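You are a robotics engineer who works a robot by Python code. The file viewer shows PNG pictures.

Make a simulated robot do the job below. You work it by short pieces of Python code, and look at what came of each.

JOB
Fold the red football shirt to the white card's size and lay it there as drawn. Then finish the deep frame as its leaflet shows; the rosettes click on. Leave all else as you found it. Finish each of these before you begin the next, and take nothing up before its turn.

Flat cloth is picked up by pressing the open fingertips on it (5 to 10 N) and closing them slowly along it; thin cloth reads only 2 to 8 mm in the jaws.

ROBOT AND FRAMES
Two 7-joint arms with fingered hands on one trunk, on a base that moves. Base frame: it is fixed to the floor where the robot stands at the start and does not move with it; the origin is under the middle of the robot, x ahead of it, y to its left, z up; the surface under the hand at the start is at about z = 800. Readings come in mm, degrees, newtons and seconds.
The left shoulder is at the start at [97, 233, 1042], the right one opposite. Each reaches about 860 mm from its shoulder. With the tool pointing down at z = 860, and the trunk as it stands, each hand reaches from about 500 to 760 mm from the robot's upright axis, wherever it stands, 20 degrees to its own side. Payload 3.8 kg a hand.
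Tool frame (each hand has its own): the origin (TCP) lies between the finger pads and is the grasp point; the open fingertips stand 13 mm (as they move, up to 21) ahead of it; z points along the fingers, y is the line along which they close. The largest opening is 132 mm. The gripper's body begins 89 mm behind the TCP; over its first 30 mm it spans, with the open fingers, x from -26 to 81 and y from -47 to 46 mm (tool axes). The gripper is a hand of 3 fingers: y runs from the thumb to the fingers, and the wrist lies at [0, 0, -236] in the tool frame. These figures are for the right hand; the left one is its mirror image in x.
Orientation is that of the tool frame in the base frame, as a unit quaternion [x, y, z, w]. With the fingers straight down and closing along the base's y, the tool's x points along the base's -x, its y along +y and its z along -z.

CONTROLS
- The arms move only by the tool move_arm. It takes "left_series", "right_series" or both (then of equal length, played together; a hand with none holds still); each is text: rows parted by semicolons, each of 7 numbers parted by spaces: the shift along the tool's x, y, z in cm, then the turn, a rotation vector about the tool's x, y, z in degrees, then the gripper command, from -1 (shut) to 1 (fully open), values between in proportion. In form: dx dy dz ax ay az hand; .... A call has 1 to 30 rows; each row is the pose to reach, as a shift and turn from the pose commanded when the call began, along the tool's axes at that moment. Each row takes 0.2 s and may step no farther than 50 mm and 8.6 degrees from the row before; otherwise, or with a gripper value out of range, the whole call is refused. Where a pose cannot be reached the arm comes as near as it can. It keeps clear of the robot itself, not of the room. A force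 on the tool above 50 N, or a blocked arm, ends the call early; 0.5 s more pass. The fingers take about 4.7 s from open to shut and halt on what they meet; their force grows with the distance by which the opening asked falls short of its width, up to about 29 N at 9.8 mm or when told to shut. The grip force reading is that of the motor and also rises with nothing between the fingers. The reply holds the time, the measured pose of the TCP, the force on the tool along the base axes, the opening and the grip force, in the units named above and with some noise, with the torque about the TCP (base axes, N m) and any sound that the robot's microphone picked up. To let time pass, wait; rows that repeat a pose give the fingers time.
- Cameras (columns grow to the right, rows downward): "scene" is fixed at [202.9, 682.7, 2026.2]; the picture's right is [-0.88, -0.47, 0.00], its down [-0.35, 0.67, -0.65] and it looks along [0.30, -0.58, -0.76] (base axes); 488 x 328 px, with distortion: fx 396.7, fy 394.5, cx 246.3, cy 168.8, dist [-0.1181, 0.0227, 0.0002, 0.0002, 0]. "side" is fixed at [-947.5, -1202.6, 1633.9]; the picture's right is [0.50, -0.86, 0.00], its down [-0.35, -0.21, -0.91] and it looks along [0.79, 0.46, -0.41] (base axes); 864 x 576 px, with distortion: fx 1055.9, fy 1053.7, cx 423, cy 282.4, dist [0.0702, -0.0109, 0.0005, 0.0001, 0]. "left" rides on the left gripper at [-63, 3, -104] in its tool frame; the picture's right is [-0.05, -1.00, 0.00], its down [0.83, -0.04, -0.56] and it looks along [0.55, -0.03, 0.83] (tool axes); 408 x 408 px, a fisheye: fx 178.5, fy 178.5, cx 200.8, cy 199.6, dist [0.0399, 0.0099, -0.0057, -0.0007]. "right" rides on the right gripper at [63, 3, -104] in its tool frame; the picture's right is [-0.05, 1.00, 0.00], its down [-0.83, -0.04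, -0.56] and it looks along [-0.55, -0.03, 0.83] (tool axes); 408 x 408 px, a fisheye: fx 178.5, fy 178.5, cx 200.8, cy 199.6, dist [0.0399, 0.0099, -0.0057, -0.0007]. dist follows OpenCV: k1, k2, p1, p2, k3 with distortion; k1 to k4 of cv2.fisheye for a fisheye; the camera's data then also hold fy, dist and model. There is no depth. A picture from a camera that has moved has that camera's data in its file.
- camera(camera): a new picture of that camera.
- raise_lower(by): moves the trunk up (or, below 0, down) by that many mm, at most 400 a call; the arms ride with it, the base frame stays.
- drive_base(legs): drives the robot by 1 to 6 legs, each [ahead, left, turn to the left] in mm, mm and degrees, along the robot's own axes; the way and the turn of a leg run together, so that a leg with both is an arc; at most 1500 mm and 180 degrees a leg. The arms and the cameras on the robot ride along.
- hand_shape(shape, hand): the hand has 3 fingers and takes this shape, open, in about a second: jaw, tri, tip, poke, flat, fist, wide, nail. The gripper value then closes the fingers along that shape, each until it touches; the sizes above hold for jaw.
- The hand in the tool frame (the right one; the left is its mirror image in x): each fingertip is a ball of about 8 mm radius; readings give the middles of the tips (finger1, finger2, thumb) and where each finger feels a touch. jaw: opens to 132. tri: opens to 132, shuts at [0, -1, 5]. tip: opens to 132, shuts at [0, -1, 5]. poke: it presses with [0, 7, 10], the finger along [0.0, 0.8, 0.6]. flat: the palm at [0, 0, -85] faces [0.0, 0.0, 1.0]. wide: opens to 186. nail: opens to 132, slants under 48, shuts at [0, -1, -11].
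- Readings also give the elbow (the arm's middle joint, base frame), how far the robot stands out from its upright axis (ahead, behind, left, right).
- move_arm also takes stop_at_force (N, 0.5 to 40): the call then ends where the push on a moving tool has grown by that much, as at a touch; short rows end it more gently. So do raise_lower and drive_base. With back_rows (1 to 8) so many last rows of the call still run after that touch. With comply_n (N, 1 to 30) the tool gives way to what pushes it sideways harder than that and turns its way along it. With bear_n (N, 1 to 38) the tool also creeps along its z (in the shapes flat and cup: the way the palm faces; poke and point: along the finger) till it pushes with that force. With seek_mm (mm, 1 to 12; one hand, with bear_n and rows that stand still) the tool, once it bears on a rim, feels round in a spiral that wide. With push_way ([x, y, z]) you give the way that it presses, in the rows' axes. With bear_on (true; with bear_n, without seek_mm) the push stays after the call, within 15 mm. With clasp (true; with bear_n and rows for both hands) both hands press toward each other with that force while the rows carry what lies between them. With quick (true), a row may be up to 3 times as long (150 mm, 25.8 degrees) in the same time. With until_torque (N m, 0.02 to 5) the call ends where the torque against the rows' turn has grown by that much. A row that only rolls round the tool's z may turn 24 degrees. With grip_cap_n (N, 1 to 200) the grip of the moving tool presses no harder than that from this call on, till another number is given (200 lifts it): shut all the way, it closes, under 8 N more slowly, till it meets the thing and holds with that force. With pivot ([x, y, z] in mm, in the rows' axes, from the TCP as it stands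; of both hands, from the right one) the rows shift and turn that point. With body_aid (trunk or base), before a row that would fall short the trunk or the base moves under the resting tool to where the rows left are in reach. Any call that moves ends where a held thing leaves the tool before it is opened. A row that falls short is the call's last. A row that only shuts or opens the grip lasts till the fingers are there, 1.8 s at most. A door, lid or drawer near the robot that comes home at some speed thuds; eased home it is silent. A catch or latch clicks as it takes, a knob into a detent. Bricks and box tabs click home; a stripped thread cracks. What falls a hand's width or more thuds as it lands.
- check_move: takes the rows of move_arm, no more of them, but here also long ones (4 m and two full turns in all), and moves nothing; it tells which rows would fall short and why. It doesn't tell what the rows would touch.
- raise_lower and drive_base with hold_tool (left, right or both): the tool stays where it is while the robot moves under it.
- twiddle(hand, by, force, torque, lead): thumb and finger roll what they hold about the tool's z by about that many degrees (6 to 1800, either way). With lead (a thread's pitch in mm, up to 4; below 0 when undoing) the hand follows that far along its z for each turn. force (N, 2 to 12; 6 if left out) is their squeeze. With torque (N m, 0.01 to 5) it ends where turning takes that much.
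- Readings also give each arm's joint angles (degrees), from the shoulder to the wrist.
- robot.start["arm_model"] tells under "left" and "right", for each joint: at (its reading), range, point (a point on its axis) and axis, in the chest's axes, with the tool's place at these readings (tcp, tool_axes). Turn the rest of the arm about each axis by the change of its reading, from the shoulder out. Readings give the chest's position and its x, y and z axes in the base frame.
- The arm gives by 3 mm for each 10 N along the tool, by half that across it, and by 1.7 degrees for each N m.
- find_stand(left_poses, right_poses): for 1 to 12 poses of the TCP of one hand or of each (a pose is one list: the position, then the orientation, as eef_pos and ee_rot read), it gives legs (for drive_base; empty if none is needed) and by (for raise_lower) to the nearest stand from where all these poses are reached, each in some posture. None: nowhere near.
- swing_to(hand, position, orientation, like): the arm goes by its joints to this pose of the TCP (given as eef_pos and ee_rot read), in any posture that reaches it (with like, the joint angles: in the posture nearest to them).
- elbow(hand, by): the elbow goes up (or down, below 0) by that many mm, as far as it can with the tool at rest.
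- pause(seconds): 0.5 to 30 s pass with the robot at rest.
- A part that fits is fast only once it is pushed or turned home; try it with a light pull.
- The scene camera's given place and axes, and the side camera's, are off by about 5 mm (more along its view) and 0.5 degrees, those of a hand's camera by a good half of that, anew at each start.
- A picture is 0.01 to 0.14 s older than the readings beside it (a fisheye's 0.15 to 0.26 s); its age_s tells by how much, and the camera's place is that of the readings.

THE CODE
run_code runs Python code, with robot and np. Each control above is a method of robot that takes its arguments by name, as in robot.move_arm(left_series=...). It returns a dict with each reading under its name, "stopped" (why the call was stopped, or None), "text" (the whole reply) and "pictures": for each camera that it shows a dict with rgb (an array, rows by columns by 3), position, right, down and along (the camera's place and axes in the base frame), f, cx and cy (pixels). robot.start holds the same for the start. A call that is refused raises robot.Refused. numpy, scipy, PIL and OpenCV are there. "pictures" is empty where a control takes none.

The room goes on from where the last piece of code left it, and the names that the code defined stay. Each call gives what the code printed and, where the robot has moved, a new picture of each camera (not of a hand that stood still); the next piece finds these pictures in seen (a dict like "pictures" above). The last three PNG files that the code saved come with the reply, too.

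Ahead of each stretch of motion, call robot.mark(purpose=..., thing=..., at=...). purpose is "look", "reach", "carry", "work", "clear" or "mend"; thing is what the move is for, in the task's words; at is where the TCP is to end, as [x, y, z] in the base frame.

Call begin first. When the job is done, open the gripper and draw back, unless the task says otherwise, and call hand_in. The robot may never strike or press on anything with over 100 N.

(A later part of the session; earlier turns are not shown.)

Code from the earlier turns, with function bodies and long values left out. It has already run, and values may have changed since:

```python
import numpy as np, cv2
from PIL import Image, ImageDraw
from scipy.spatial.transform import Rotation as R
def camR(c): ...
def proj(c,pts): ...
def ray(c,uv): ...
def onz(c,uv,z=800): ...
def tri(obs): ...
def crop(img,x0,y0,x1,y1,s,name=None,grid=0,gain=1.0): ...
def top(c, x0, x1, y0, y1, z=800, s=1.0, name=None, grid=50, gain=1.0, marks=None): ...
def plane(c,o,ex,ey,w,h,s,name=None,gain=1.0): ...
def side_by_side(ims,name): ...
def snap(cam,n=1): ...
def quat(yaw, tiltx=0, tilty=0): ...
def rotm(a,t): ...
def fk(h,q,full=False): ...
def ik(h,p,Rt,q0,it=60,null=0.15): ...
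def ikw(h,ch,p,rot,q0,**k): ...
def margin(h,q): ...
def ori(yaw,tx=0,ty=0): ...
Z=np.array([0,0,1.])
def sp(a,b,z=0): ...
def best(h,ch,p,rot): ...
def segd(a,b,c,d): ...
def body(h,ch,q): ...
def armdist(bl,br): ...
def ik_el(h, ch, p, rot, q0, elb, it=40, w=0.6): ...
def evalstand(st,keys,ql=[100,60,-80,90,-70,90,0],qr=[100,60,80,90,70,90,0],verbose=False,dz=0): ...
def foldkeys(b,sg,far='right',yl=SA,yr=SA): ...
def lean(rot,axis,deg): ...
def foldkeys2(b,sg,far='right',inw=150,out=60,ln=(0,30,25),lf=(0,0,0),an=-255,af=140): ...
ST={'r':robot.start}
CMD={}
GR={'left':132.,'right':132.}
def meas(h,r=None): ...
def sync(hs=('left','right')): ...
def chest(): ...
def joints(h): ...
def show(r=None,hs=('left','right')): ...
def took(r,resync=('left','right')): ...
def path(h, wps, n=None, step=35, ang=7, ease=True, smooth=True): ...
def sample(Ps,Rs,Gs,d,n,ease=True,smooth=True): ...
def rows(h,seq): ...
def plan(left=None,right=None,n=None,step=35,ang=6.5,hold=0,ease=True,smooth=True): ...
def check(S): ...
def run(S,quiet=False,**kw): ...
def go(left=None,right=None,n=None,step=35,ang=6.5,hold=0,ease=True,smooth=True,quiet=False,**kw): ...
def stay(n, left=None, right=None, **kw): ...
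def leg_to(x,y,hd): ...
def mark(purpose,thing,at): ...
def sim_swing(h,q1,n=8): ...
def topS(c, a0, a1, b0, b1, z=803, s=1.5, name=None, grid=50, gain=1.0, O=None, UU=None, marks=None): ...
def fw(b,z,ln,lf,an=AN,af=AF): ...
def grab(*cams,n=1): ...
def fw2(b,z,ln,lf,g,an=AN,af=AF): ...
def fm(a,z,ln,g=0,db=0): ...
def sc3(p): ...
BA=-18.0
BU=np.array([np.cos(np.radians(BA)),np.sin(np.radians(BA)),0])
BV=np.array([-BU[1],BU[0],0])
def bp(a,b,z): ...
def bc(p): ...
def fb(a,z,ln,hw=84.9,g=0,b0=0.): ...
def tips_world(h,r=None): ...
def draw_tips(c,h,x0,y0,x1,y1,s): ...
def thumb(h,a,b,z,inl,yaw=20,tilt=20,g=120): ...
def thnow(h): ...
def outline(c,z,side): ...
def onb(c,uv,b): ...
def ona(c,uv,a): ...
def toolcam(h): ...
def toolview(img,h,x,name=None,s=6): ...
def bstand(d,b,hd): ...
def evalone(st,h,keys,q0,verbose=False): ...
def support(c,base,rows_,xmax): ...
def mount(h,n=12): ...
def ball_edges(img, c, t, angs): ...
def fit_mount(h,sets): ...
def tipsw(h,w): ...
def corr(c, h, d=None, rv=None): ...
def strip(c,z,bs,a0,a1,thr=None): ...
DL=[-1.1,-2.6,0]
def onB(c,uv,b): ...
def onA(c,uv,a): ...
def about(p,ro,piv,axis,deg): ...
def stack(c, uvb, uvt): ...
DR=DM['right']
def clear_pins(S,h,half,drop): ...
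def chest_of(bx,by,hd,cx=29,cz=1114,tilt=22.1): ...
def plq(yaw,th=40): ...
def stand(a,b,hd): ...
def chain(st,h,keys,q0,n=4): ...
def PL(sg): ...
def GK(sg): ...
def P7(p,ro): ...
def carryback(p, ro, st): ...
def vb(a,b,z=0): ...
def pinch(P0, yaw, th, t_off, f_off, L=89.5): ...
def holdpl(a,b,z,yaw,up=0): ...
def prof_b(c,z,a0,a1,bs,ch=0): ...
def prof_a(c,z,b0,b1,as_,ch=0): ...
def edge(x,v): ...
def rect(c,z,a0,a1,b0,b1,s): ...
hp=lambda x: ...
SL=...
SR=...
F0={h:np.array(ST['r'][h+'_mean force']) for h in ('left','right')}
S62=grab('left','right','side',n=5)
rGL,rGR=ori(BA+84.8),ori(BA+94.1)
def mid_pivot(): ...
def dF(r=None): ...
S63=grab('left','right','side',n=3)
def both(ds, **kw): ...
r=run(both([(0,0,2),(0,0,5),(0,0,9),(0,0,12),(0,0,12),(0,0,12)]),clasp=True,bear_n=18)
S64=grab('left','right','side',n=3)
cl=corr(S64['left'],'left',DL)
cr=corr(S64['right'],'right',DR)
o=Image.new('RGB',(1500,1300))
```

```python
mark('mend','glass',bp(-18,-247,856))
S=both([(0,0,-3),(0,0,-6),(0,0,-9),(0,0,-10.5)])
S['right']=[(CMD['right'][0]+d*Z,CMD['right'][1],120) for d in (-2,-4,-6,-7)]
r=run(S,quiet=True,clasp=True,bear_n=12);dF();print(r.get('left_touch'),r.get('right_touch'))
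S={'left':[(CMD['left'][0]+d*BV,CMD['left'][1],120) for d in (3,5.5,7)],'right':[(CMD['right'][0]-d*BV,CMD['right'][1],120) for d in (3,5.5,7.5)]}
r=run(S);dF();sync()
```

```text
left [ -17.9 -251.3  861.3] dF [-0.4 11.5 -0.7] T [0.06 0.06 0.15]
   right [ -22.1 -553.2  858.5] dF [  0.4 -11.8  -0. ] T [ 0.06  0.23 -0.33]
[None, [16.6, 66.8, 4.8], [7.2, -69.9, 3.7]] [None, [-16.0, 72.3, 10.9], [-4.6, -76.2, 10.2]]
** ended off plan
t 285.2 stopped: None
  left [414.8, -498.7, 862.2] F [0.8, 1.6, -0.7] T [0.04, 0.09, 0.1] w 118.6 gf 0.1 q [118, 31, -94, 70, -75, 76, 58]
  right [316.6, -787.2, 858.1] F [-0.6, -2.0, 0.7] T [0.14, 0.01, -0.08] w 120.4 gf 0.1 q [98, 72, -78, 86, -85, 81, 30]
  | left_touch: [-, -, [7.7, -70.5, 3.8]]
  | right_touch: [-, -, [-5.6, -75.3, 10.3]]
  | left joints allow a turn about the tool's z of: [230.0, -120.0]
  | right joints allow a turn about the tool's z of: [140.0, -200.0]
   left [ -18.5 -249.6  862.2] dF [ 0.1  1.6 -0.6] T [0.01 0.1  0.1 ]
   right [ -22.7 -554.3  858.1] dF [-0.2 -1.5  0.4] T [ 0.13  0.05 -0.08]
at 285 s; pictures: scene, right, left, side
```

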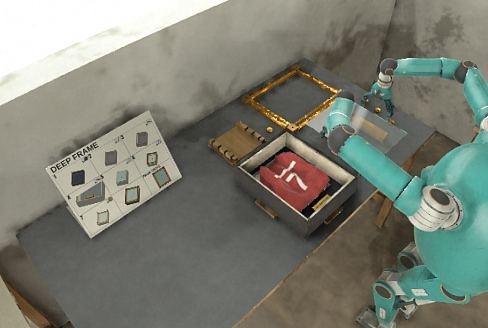

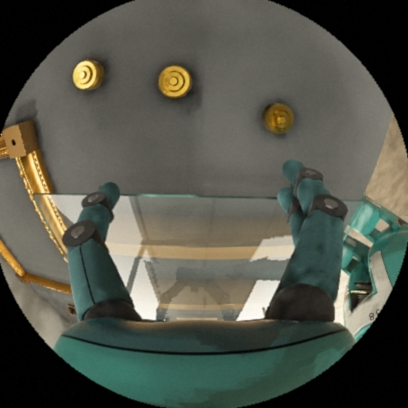

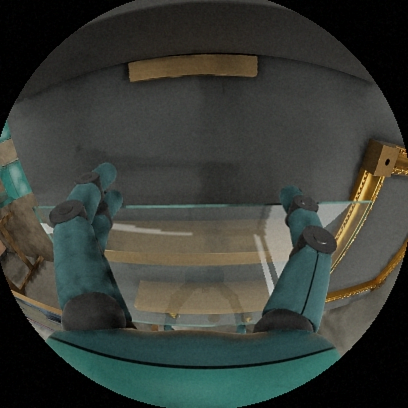

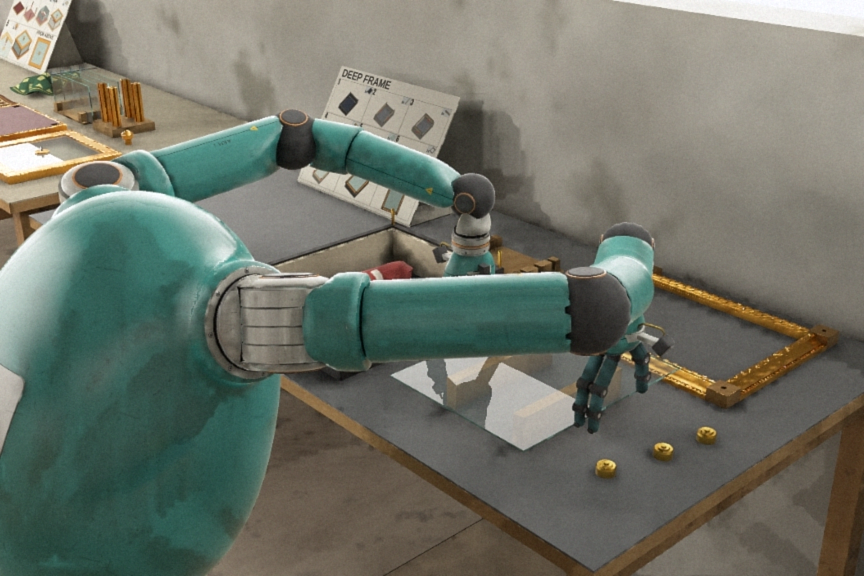

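```python
rGL,rGR=lean(ori(BA+85),BU,-5),lean(ori(BA+93.9),BU,5)
SL=[(bp(-18.5,-246,861),lean(ori(BA+85),BU,-2),120),(bp(-18.5,-245.5,857),rGL,120),(bp(-18.5,-247,855.8),rGL,120),(bp(-18.5,-248.3,855.8),rGL,120)]
SR=[(bp(-22.5,-558.5,856),lean(ori(BA+94),BU,2),120),(bp(-22.5,-558.5,849),rGR,120),(bp(-22.5,-557,846.6),rGR,120),(bp(-22.5,-555.5,846.6),rGR,120)]
r=run({'left':SL,'right':SR},quiet=True);dF();print(r.get('left_touch'),r.get('right_touch'))
r=stay(4,left=120,right=120,clasp=True,bear_n=18,quiet=True);dF();print(r.get('left_touch'),r.get('right_touch'))
tz=[t[2] for h in ('left','right') for t in (r.get(h+'_touch') or []) if t is not None]
if len(tz)>=4 and max(tz)<3.5:
    mark('carry','glass',bp(-21,-152,897))
    r=run(both([(0,0,2),(0,0,6),(0,0,11),(0,0,15),(0,0,15),(0,0,15)]),clasp=True,bear_n=18);dF()
S65=grab('left','right','side',n=3)
cl=corr(S65['left'],'left',DL);cr=corr(S65['right'],'right',DR)
o=Image.new('RGB',(1500,1300));o.paste(draw_tips(cl,'left',50,140,350,240,5),(0,0));o.paste(draw_tips(cr,'right',50,140,350,240,5),(0,500));o.paste(crop(S65['side'],540,375,700,440,5),(0,1000));o.save('a.png')
```

```text
left [ -18.5 -248.3  856. ] dF [-0.1  0.9  0.2] T [-0.03  0.01  0.05]
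   right [ -22.1 -555.8  846.7] dF [-0.2 -1.4  0.6] T [ 0.13 -0.01 -0.05]
[None, None, [7.3, -70.6, 3.2]] [None, None, [-8.0, -70.0, 2.8]]
   left [ -17.1 -250.7  855.2] dF [-0.1 13.1  1.4] T [-0.06 -0.01 -0.01]
   right [ -22.  -553.9  846.5] dF [ -0.1 -13.1   1.3] T [ 0.14 -0.05 -0.03]
[None, [17.4, 68.6, 0.6], [7.4, -69.4, 1.5]] [None, [-17.3, 67.7, 0.7], [-6.0, -69.3, 2.0]]
t 289.5 stopped: None
  left [415.7, -499.8, 867.9] F [5.5, 16.8, -2.0] T [0.03, 0.02, -0.03] w 119.6 gf 0.0 q [117, 34, -92, 73, -75, 73, 58]
  right [317.4, -786.8, 860.2] F [-5.3, -17.7, -1.3] T [0.13, 0.01, -0.07] w 120.4 gf 0.0 q [96, 73, -76, 85, -81, 79, 28]
  | left_mean force: [5.6, 16.96, -1.95]
  | left_touch: [-, [17.6, 68.1, 1.8], [6.2, -70.0, 1.9]]
  | right_mean force: [-5.46, -17.68, -1.09]
  | right_touch: [-, [-16.7, 67.1, 2.1], [-6.6, -70.4, 3.3]]
  | left joints allow a turn about the tool's z of: [230.0, -120.0]
  | right joints allow a turn about the tool's z of: [140.0, -200.0]
   left [ -17.3 -250.4  867.9] dF [-0.  17.7 -1.9] T [ 0.02  0.03 -0.03]
   right [ -22.1 -553.7  860.2] dF [  0.  -17.9  -1.4] T [ 0.12  0.05 -0.07]
at 289 s; pictures: scene, right, left, side, a.png
```

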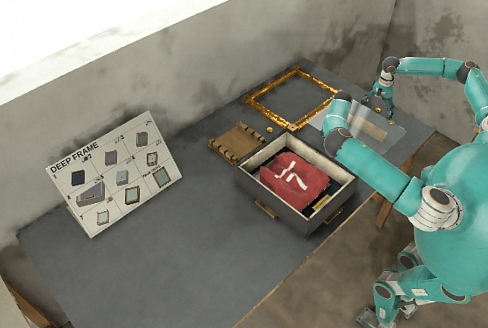

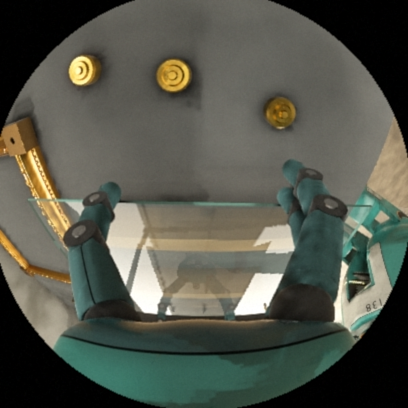

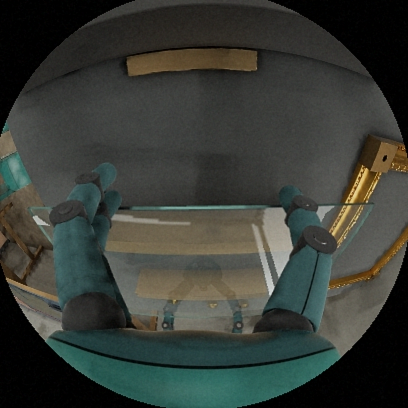

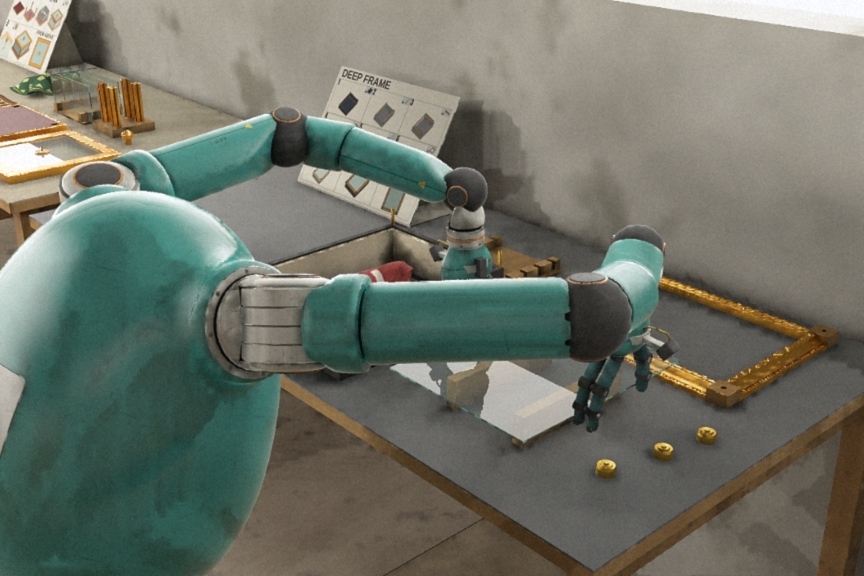

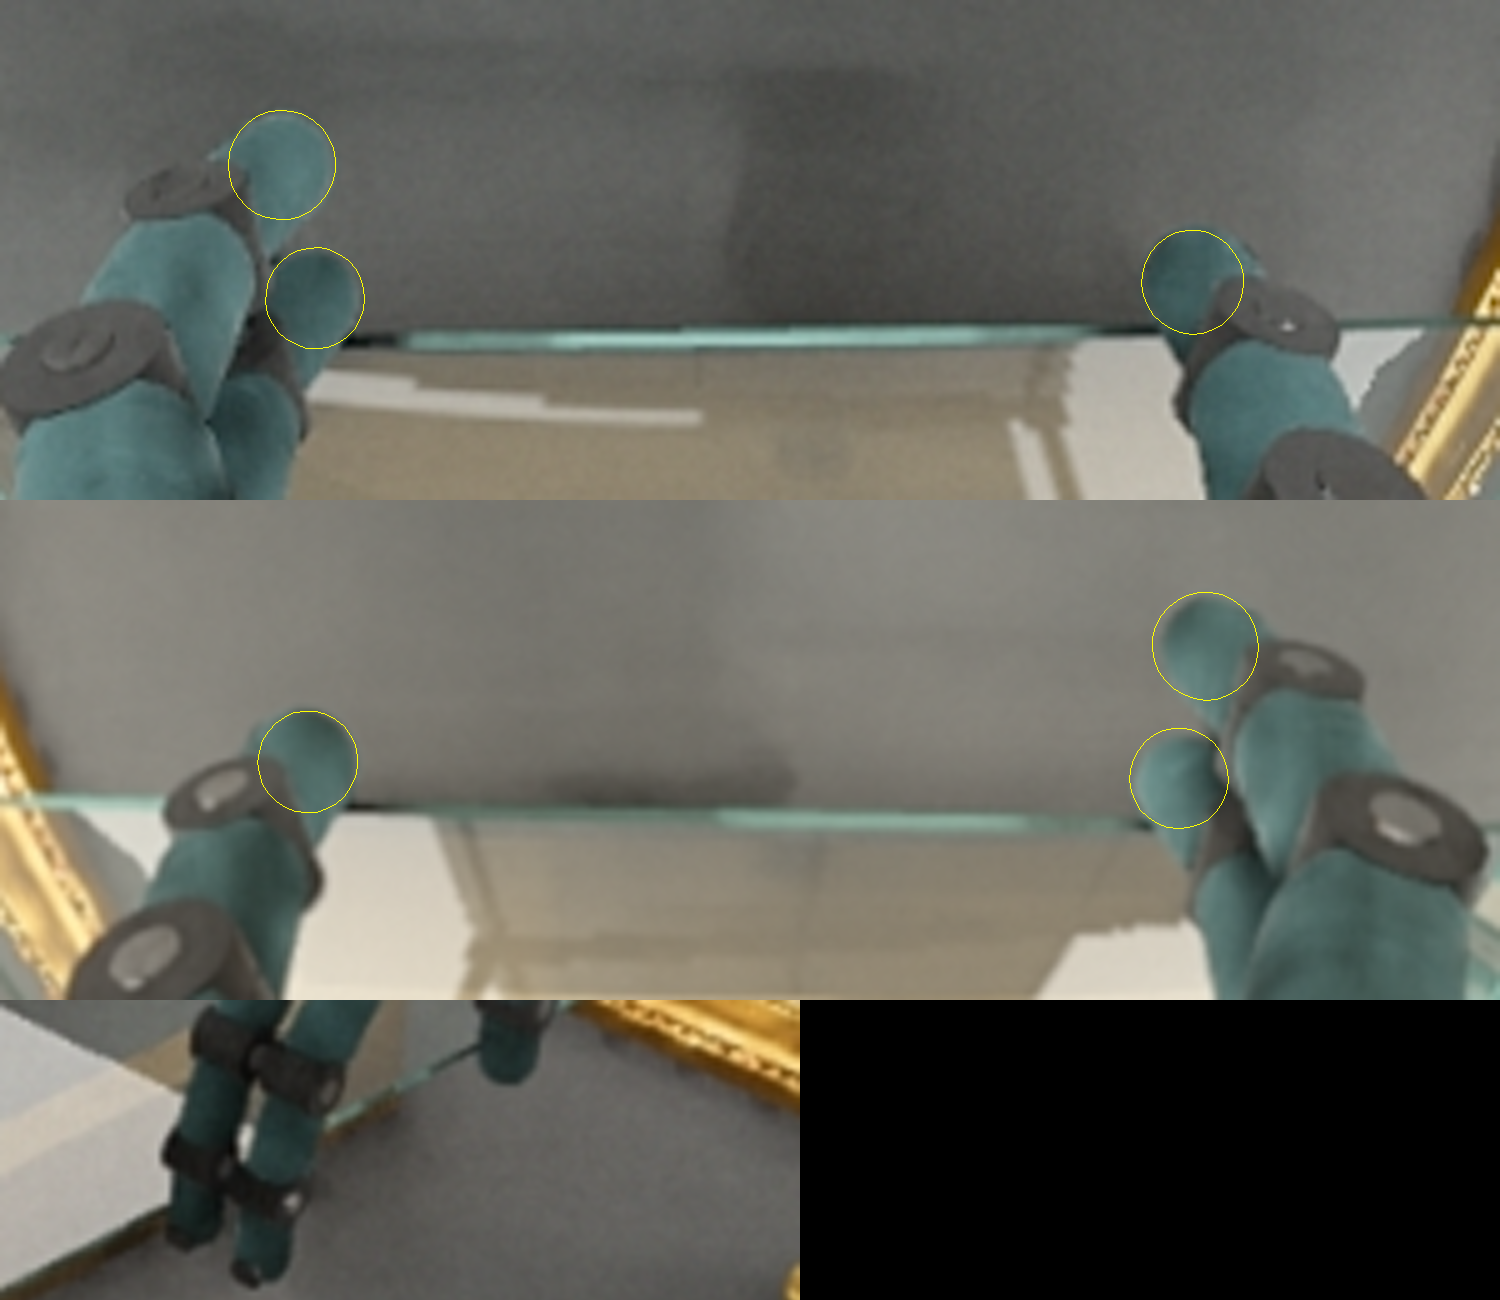

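```python
def edge_row(c,cols):
    im=c['rgb'].astype(float);out=[]
    for x in cols:
        v=(im[190:222,x-4:x+5,1]-im[190:222,x-4:x+5,0]).mean(1);v=np.clip(v-np.median(v)-2,0,None);out.append(round(190+(v*np.arange(32)).sum()/max(v.sum(),1e-6),2))
    return out
print(edge_row(S65['left'],(150,200,240)),edge_row(S65['right'],(150,200,240)))
r=run(both([(0,0,z) for z in (5,15,29,44,58,69,75,77)]),clasp=True,bear_n=18);dF()
S66=grab('left','right',n=3)
print(edge_row(S66['left'],(150,200,240)),edge_row(S66['right'],(150,200,240)))
cl=corr(S66['left'],'left',DL);cr=corr(S66['right'],'right',DR)
o=Image.new('RGB',(1500,1000));o.paste(draw_tips(cl,'left',50,140,350,240,5),(0,0));o.paste(draw_tips(cr,'right',50,140,350,240,5),(0,500));o.save('a.png')
c=check(both([(0,b,0) for b in (50,100,200,300,400)]+[(0,400,-45)]))
```

```text
[np.float64(207.64), np.float64(207.08), np.float64(206.54)] [np.float64(202.14), np.float64(203.17), np.float64(204.0)]
t 291.6 stopped: None
  left [415.8, -500.6, 945.1] F [5.0, 17.2, -1.9] T [0.06, 0.02, -0.11] w 120.0 gf 0.0 q [123, 36, -89, 72, -71, 80, 57]
  right [317.6, -786.8, 936.4] F [-5.1, -17.7, -1.1] T [0.05, -0.04, -0.17] w 120.4 gf 0.1 q [103, 75, -73, 84, -78, 88, 28]
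  | left_touch: [-, [16.7, 68.4, 2.0], [6.0, -68.7, 1.4]]
  | right_touch: [-, [-16.8, 67.5, 1.9], [-6.2, -68.8, 2.8]]
  | left joints allow a turn about the tool's z of: [230.0, -120.0]
  | right joints allow a turn about the tool's z of: [140.0, -200.0]
   left [ -16.9 -251.1  945.1] dF [-0.7 17.7 -1.8] T [ 0.05  0.04 -0.11]
   right [ -21.9 -553.7  936.4] dF [  0.4 -17.8  -1.4] T [ 0.06 -0.02 -0.17]
[np.float64(212.39), np.float64(210.66), np.float64(207.21)] [np.float64(204.07), np.float64(203.81), np.float64(204.18)]
check: every row is in reach
left fingertips at the last pose, as now bent (base frame): [[479.0, -90.0, 895.0], [469.0, -112.0, 898.0], [600.0, -155.0, 899.0]]
right fingertips at the last pose, as now bent (base frame): [[375.0, -393.0, 887.0], [381.0, -370.0, 890.0], [511.0, -415.0, 891.0]]
at 292 s; pictures: scene, right, left, side, a.png
```

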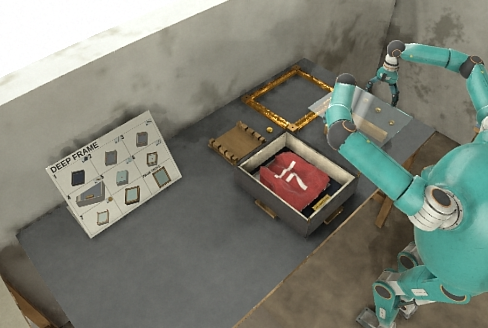

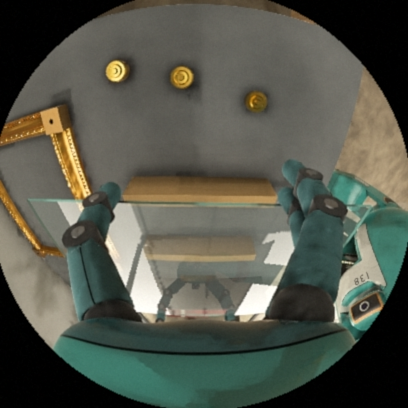

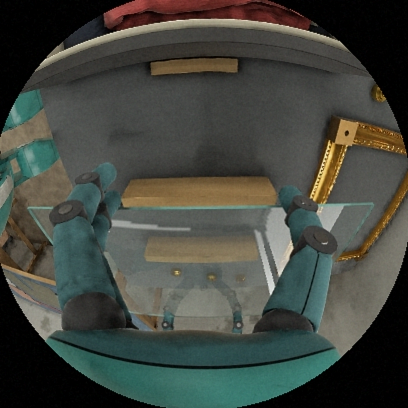

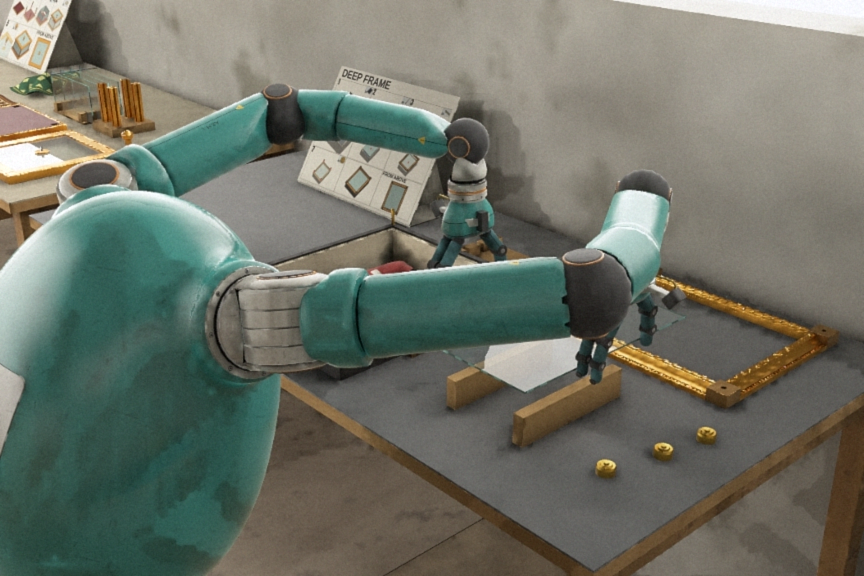

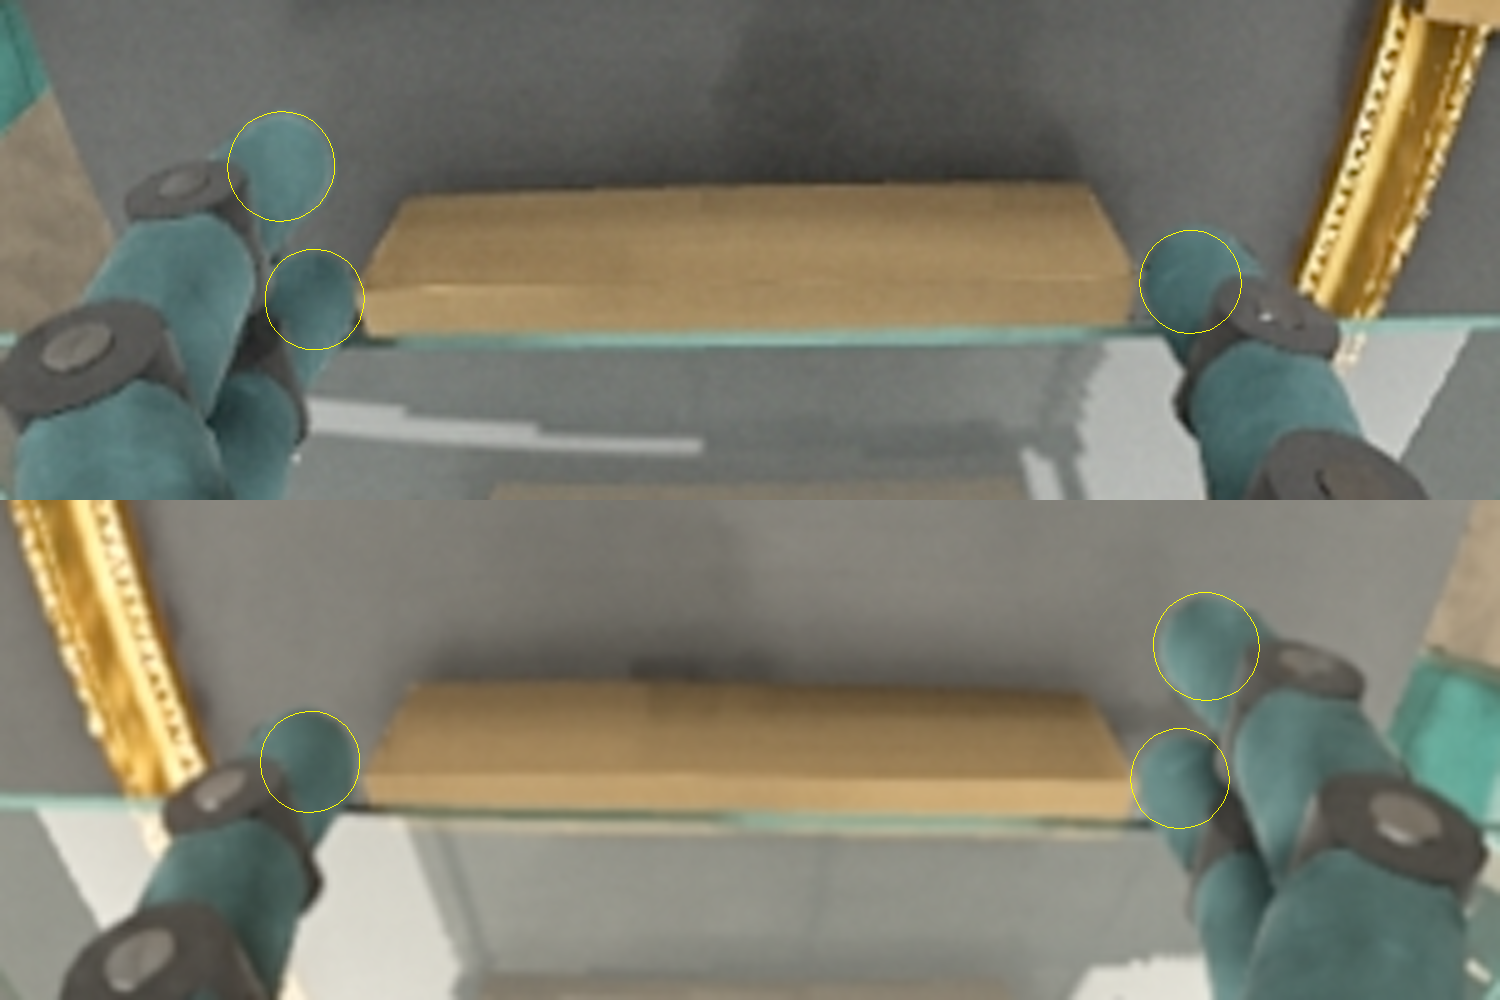

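```python
import inspect
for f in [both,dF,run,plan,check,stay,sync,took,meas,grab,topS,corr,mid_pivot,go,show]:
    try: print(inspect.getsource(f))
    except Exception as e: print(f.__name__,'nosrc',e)
print(CMD,GR,F0)
print(ST['r']['text'])
```

```text
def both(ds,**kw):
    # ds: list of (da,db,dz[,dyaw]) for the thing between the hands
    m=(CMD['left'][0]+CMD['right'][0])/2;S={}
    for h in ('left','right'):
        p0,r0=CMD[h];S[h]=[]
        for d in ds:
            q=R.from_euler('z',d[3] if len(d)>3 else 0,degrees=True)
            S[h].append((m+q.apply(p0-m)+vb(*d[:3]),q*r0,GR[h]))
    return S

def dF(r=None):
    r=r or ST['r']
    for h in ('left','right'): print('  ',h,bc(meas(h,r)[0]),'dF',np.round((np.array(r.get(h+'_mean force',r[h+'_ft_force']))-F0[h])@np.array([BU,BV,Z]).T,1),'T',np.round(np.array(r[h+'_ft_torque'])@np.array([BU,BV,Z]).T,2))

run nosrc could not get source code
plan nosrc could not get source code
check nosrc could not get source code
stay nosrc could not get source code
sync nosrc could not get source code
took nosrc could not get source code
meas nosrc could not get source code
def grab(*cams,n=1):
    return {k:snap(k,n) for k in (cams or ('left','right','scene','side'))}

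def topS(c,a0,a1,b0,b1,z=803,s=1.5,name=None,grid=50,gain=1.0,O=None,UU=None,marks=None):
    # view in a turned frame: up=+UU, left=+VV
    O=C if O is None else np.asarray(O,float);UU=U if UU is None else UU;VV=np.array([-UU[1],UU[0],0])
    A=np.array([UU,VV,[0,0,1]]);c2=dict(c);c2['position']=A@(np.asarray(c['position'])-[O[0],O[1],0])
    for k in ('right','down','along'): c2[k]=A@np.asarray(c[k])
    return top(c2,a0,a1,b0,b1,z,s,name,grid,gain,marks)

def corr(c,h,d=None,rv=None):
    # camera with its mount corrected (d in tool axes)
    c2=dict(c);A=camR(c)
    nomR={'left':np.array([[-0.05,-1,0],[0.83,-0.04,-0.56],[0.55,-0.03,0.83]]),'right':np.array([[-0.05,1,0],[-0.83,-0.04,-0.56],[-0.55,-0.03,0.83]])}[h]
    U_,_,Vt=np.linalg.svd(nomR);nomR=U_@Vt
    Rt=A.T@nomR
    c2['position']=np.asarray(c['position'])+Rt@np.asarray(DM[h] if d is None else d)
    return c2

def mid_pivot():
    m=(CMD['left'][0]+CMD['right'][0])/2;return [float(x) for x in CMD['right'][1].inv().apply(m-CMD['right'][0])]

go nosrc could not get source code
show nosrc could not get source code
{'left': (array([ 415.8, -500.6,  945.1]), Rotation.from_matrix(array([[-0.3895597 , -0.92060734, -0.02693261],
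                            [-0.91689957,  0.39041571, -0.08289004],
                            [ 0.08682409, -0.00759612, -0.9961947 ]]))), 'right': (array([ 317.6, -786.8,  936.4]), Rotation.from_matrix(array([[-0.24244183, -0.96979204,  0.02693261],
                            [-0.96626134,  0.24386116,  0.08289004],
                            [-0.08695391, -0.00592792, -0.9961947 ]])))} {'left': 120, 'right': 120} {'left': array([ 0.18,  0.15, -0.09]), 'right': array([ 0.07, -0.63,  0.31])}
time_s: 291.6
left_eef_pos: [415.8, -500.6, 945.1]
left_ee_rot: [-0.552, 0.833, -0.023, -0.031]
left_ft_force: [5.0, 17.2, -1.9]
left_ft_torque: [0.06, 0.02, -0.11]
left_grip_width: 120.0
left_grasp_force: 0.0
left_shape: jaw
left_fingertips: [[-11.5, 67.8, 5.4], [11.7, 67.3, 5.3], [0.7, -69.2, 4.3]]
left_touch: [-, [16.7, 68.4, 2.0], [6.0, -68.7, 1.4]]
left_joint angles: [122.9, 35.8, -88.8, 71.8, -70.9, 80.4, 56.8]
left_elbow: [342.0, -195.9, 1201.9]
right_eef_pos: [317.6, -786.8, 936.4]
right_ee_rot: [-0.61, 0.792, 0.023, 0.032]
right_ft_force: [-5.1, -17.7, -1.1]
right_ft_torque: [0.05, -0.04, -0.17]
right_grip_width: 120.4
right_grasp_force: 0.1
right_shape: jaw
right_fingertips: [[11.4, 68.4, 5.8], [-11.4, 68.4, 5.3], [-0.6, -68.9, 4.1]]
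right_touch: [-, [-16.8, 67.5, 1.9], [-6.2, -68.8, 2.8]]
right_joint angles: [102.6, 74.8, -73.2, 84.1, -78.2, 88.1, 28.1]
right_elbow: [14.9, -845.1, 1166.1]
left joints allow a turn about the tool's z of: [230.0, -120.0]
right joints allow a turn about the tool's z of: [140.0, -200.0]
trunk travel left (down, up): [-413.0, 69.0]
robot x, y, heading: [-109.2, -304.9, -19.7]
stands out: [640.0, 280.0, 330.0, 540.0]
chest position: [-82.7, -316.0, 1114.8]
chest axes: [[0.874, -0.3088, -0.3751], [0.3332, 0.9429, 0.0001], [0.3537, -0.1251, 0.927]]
at 292 s; pictures: none, as the robot has not moved
```

```python
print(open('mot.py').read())
S67=grab()
from PIL import Image
Image.fromarray(S67['side']['rgb']).save('a.png')
Image.fromarray(S67['scene']['rgb']).resize((976,656),Image.LANCZOS).save('b.png')
Image.fromarray(np.hstack([S67['left']['rgb'],S67['right']['rgb']])).resize((1632,816),Image.LANCZOS).save('c.png')
```

```text
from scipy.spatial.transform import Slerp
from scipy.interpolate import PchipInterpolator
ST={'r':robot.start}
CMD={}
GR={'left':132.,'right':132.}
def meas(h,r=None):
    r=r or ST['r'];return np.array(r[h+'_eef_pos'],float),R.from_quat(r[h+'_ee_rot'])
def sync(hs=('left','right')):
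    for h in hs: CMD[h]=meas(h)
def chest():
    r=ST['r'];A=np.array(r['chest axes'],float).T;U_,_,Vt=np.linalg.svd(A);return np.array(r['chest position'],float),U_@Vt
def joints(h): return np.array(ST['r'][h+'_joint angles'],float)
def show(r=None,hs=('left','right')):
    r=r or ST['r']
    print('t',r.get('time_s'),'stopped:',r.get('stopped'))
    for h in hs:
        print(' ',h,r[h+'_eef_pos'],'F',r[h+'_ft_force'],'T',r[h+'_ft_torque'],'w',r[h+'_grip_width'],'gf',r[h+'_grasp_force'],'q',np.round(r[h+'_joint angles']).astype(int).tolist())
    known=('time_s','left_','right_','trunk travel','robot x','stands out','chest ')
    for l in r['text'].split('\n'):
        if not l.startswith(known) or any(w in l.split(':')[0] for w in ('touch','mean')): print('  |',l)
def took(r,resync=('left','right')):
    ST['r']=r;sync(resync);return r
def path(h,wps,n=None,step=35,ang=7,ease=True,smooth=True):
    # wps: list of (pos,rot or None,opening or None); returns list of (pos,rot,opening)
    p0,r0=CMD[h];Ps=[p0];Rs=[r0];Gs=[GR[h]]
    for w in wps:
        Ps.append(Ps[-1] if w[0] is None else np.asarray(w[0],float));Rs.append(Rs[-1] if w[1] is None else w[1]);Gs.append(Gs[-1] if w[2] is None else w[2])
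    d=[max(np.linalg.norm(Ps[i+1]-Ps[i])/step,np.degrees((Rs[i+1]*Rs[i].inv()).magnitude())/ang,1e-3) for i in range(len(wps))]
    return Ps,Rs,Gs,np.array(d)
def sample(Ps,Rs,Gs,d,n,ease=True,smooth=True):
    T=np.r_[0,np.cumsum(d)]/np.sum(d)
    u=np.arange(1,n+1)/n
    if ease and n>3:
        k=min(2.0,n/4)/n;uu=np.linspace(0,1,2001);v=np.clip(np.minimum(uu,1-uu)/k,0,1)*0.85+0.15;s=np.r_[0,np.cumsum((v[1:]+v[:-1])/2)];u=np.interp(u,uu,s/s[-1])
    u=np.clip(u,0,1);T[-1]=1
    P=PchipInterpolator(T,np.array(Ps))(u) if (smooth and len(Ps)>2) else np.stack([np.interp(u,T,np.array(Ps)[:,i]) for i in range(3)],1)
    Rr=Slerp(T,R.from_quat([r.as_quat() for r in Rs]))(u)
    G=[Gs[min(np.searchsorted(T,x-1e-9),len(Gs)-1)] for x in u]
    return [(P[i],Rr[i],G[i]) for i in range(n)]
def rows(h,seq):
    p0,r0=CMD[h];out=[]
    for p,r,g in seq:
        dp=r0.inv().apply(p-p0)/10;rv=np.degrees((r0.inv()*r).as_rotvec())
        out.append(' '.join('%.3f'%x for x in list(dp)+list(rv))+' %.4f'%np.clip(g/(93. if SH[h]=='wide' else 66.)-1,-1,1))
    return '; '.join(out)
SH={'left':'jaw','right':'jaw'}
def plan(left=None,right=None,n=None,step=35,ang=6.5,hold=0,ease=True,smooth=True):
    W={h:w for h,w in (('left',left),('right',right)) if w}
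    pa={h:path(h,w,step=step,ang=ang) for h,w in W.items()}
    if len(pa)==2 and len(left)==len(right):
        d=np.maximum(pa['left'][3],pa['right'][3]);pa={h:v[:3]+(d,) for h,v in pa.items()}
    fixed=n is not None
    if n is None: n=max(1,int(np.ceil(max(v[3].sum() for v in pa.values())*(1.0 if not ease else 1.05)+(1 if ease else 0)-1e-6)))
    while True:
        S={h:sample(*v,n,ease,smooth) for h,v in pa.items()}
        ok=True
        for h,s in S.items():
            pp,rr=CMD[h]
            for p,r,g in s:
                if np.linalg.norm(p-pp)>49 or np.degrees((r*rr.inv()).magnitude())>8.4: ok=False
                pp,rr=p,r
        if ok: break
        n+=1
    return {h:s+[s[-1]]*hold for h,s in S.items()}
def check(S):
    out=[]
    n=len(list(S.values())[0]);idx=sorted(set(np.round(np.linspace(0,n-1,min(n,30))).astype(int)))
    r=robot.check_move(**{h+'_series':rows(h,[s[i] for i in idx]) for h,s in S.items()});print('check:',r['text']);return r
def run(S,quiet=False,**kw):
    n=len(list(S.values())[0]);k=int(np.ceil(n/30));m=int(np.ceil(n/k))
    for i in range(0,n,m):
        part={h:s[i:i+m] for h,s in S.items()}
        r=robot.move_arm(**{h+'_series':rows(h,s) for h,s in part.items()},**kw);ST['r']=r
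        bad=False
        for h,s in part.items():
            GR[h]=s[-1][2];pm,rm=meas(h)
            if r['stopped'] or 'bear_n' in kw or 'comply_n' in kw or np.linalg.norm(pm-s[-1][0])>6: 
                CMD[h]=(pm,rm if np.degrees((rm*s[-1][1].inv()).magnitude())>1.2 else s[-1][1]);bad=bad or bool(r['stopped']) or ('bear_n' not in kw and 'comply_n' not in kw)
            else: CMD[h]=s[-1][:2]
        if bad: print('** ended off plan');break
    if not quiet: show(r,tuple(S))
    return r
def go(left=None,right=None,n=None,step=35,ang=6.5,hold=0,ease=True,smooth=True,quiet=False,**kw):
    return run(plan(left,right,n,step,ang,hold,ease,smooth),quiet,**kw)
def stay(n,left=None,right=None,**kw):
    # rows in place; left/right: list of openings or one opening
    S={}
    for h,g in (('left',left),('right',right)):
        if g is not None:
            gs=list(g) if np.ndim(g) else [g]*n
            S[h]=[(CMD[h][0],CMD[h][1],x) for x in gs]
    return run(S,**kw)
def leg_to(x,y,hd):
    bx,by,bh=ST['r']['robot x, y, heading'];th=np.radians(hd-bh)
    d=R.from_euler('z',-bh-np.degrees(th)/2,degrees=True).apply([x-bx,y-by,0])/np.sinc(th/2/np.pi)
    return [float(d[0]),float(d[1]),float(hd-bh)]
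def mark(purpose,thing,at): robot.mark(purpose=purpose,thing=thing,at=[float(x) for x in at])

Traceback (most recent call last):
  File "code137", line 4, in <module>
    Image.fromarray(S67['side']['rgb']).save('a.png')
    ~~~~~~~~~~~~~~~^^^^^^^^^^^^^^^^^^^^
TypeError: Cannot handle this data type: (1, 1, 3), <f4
at 292 s; pictures: none, as the robot has not moved
```

```python
def u8(c): return np.clip(c['rgb'],0,255).astype(np.uint8)
Image.fromarray(u8(S67['side'])).save('a.png')
Image.fromarray(u8(S67['scene'])).resize((976,656),Image.LANCZOS).save('b.png')
Image.fromarray(np.hstack([u8(S67['left']),u8(S67['right'])])).resize((1632,816),Image.LANCZOS).save('c.png')
```

```text
at 292 s; pictures: a.png, b.png, c.png
```

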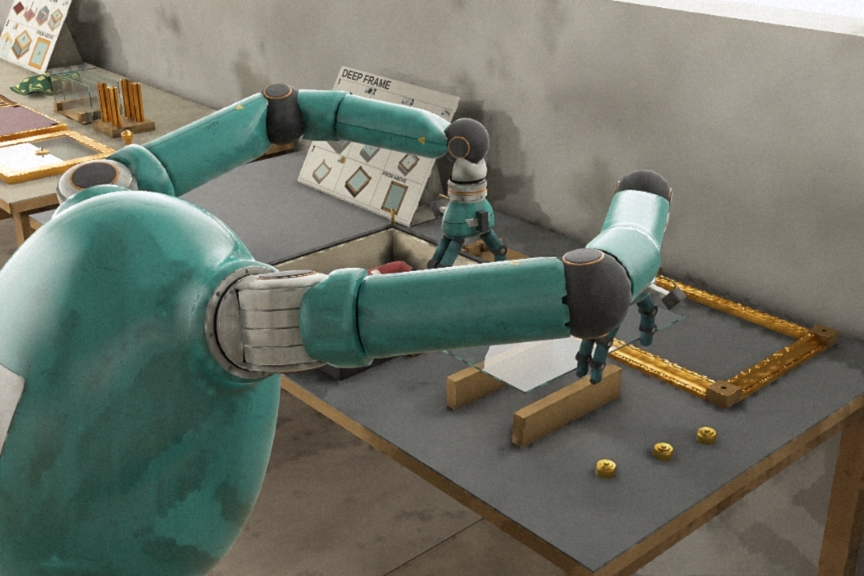

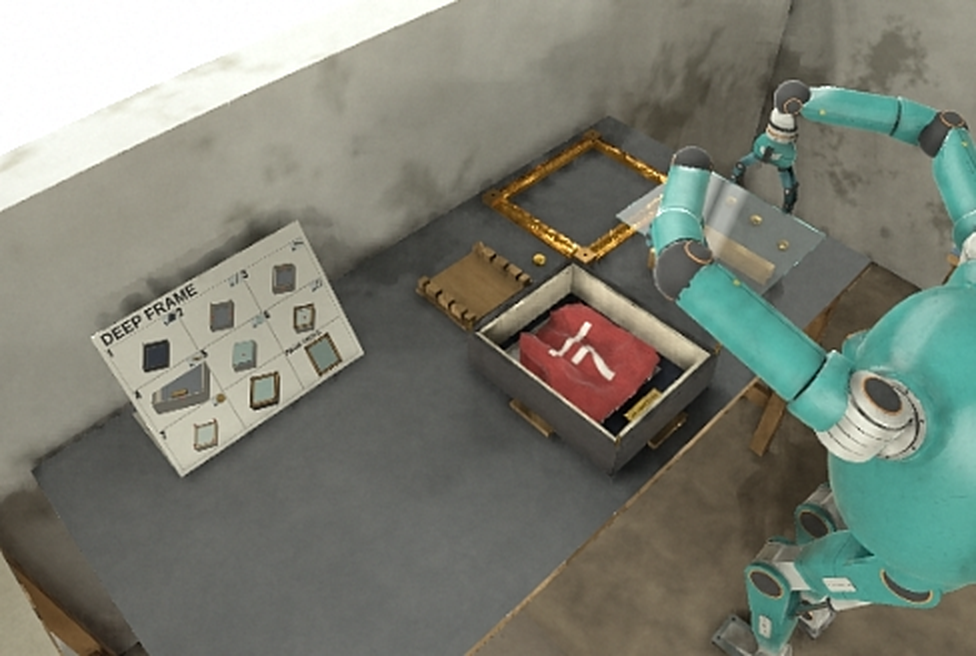

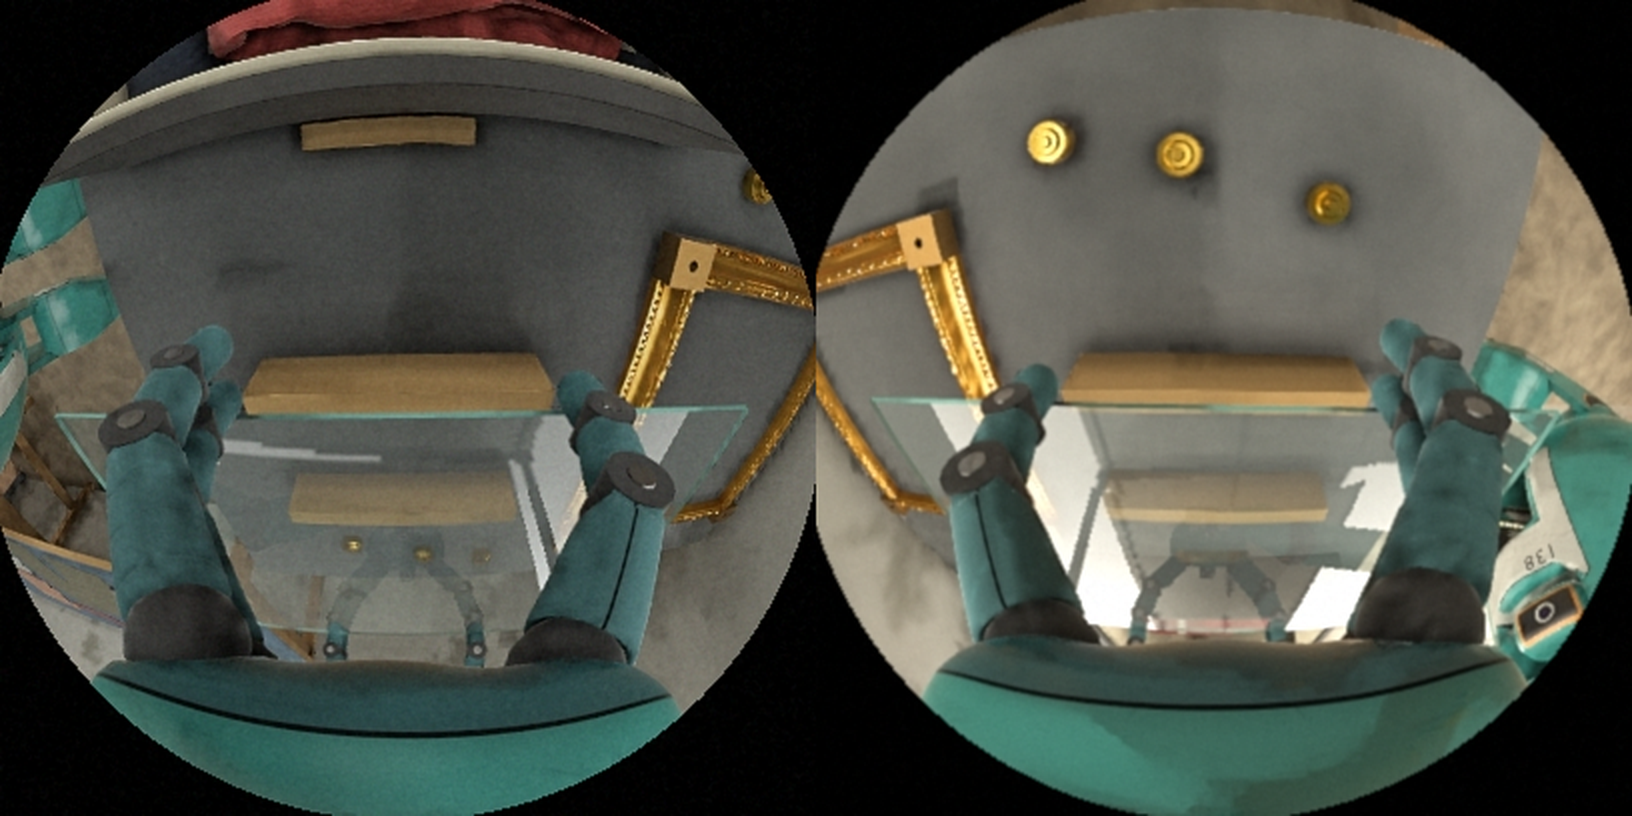

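```python
n=16
u=np.arange(1,n+1)/n
s=u*u*(3-2*u)
ds=[(-1.5*x,403*x,9*np.sin(np.pi*uu)**0.7 if uu<1 else 0,0.5*x) for x,uu in zip(s,u)]
ds+= [ds[-1]]*2
print(np.round(np.diff([0]+[d[1] for d in ds]),1))
S=both(ds);r=check(S)
if 'every row' in r['text']:
    mark('carry','glass',bp(-21,0,940))
    run(S,clasp=True,bear_n=18);dF()
```

```text
[ 4.5 12.8 19.9 25.8 30.5 34.  36.4 37.6 37.6 36.4 34.  30.5 25.8 19.9
 12.8  4.5  0.   0. ]
check: every row is in reach
left fingertips at the last pose, as now bent (base frame): [[477.0, -87.0, 940.0], [467.0, -109.0, 943.0], [598.0, -150.0, 944.0]]
right fingertips at the last pose, as now bent (base frame): [[376.0, -391.0, 932.0], [381.0, -367.0, 935.0], [512.0, -411.0, 936.0]]
t 295.6 stopped: None
  left [522.9, -159.2, 946.0] F [0.3, 0.2, 0.0] T [-0.03, 0.05, -0.02] w 119.6 gf 0.0 q [110, 82, -85, 86, -72, 83, 24]
  right [456.7, -359.6, 940.9] F [-0.5, -0.7, 0.7] T [0.11, -0.09, -0.01] w 120.0 gf 0.2 q [121, 11, -75, 45, -83, 89, 54]
  | left_mean force: [0.26, 0.05, 0.0]
  | right_mean force: [0.3, -0.8, 0.43]
  | left joints allow a turn about the tool's z of: [190.0, -150.0]
  | right joints allow a turn about the tool's z of: [120.0, -220.0]
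   left [-20.6 106.7 946. ] dF [ 0.1 -0.1  0.1] T [-0.04  0.04 -0.02]
   right [ -21.6 -104.4  940.9] dF [ 0.3 -0.1  0.1] T [ 0.13 -0.05 -0.01]
at 296 s; pictures: scene, right, left, side
```

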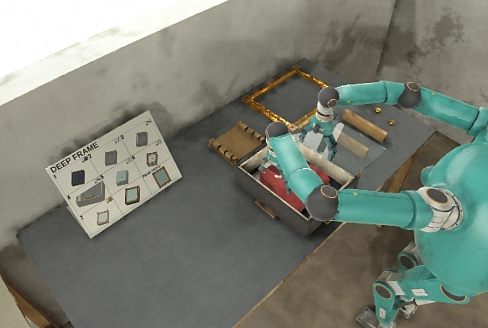

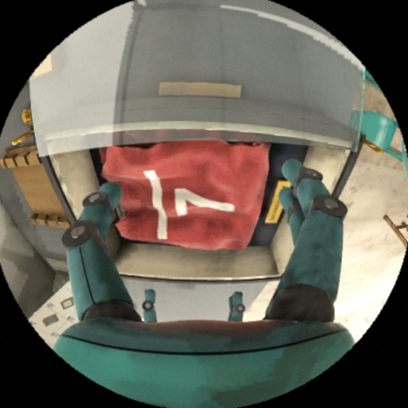

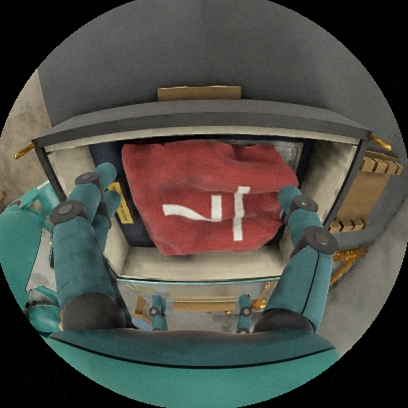

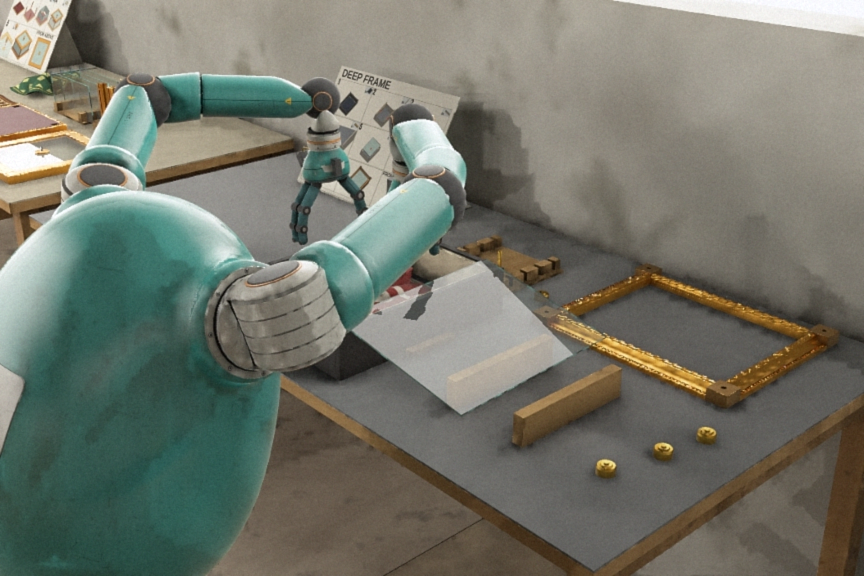

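```python
print(ST['r']['text'])
S68=grab(n=3)
Image.fromarray(u8(S68['side'])).crop((280,200,720,480)).resize((1540,980),Image.LANCZOS).save('a.png')
Image.fromarray(u8(S68['scene'])).crop((200,50,440,250)).resize((1200,1000),Image.LANCZOS).save('b.png')
Image.fromarray(np.hstack([u8(S68['left']),u8(S68['right'])])).resize((1632,816),Image.LANCZOS).save('c.png')
```

```text
time_s: 295.6
left_eef_pos: [522.9, -159.2, 946.0]
left_ee_rot: [-0.554, 0.831, -0.029, -0.035]
left_ft_force: [0.3, 0.2, 0.0]
left_mean force: [0.26, 0.05, 0.0]
left_ft_torque: [-0.03, 0.05, -0.02]
left_grip_width: 119.6
left_grasp_force: 0.0
left_shape: jaw
left_fingertips: [[-11.5, 67.8, 5.4], [11.7, 67.3, 5.3], [0.7, -69.2, 4.3]]
left_joint angles: [110.0, 81.8, -85.4, 86.0, -72.1, 83.4, 24.2]
left_elbow: [306.0, 60.1, 1195.0]
right_eef_pos: [456.7, -359.6, 940.9]
right_ee_rot: [-0.618, 0.785, 0.023, 0.035]
right_ft_force: [-0.5, -0.7, 0.7]
right_mean force: [0.3, -0.8, 0.43]
right_ft_torque: [0.11, -0.09, -0.01]
right_grip_width: 120.0
right_grasp_force: 0.2
right_shape: jaw
right_fingertips: [[11.4, 68.4, 5.8], [-11.8, 68.4, 5.4], [-0.6, -68.9, 4.1]]
right_joint angles: [120.6, 11.1, -74.8, 45.3, -82.6, 88.7, 54.1]
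right_elbow: [205.0, -549.2, 1158.9]
left joints allow a turn about the tool's z of: [190.0, -150.0]
right joints allow a turn about the tool's z of: [120.0, -220.0]
trunk travel left (down, up): [-413.0, 69.0]
robot x, y, heading: [-109.2, -304.9, -19.7]
stands out: [630.0, 280.0, 560.0, 310.0]
chest position: [-82.9, -315.8, 1114.8]
chest axes: [[0.8741, -0.3089, -0.3749], [0.3332, 0.9429, 0.0], [0.3534, -0.1249, 0.9271]]
at 296 s; pictures: a.png, b.png, c.png
```

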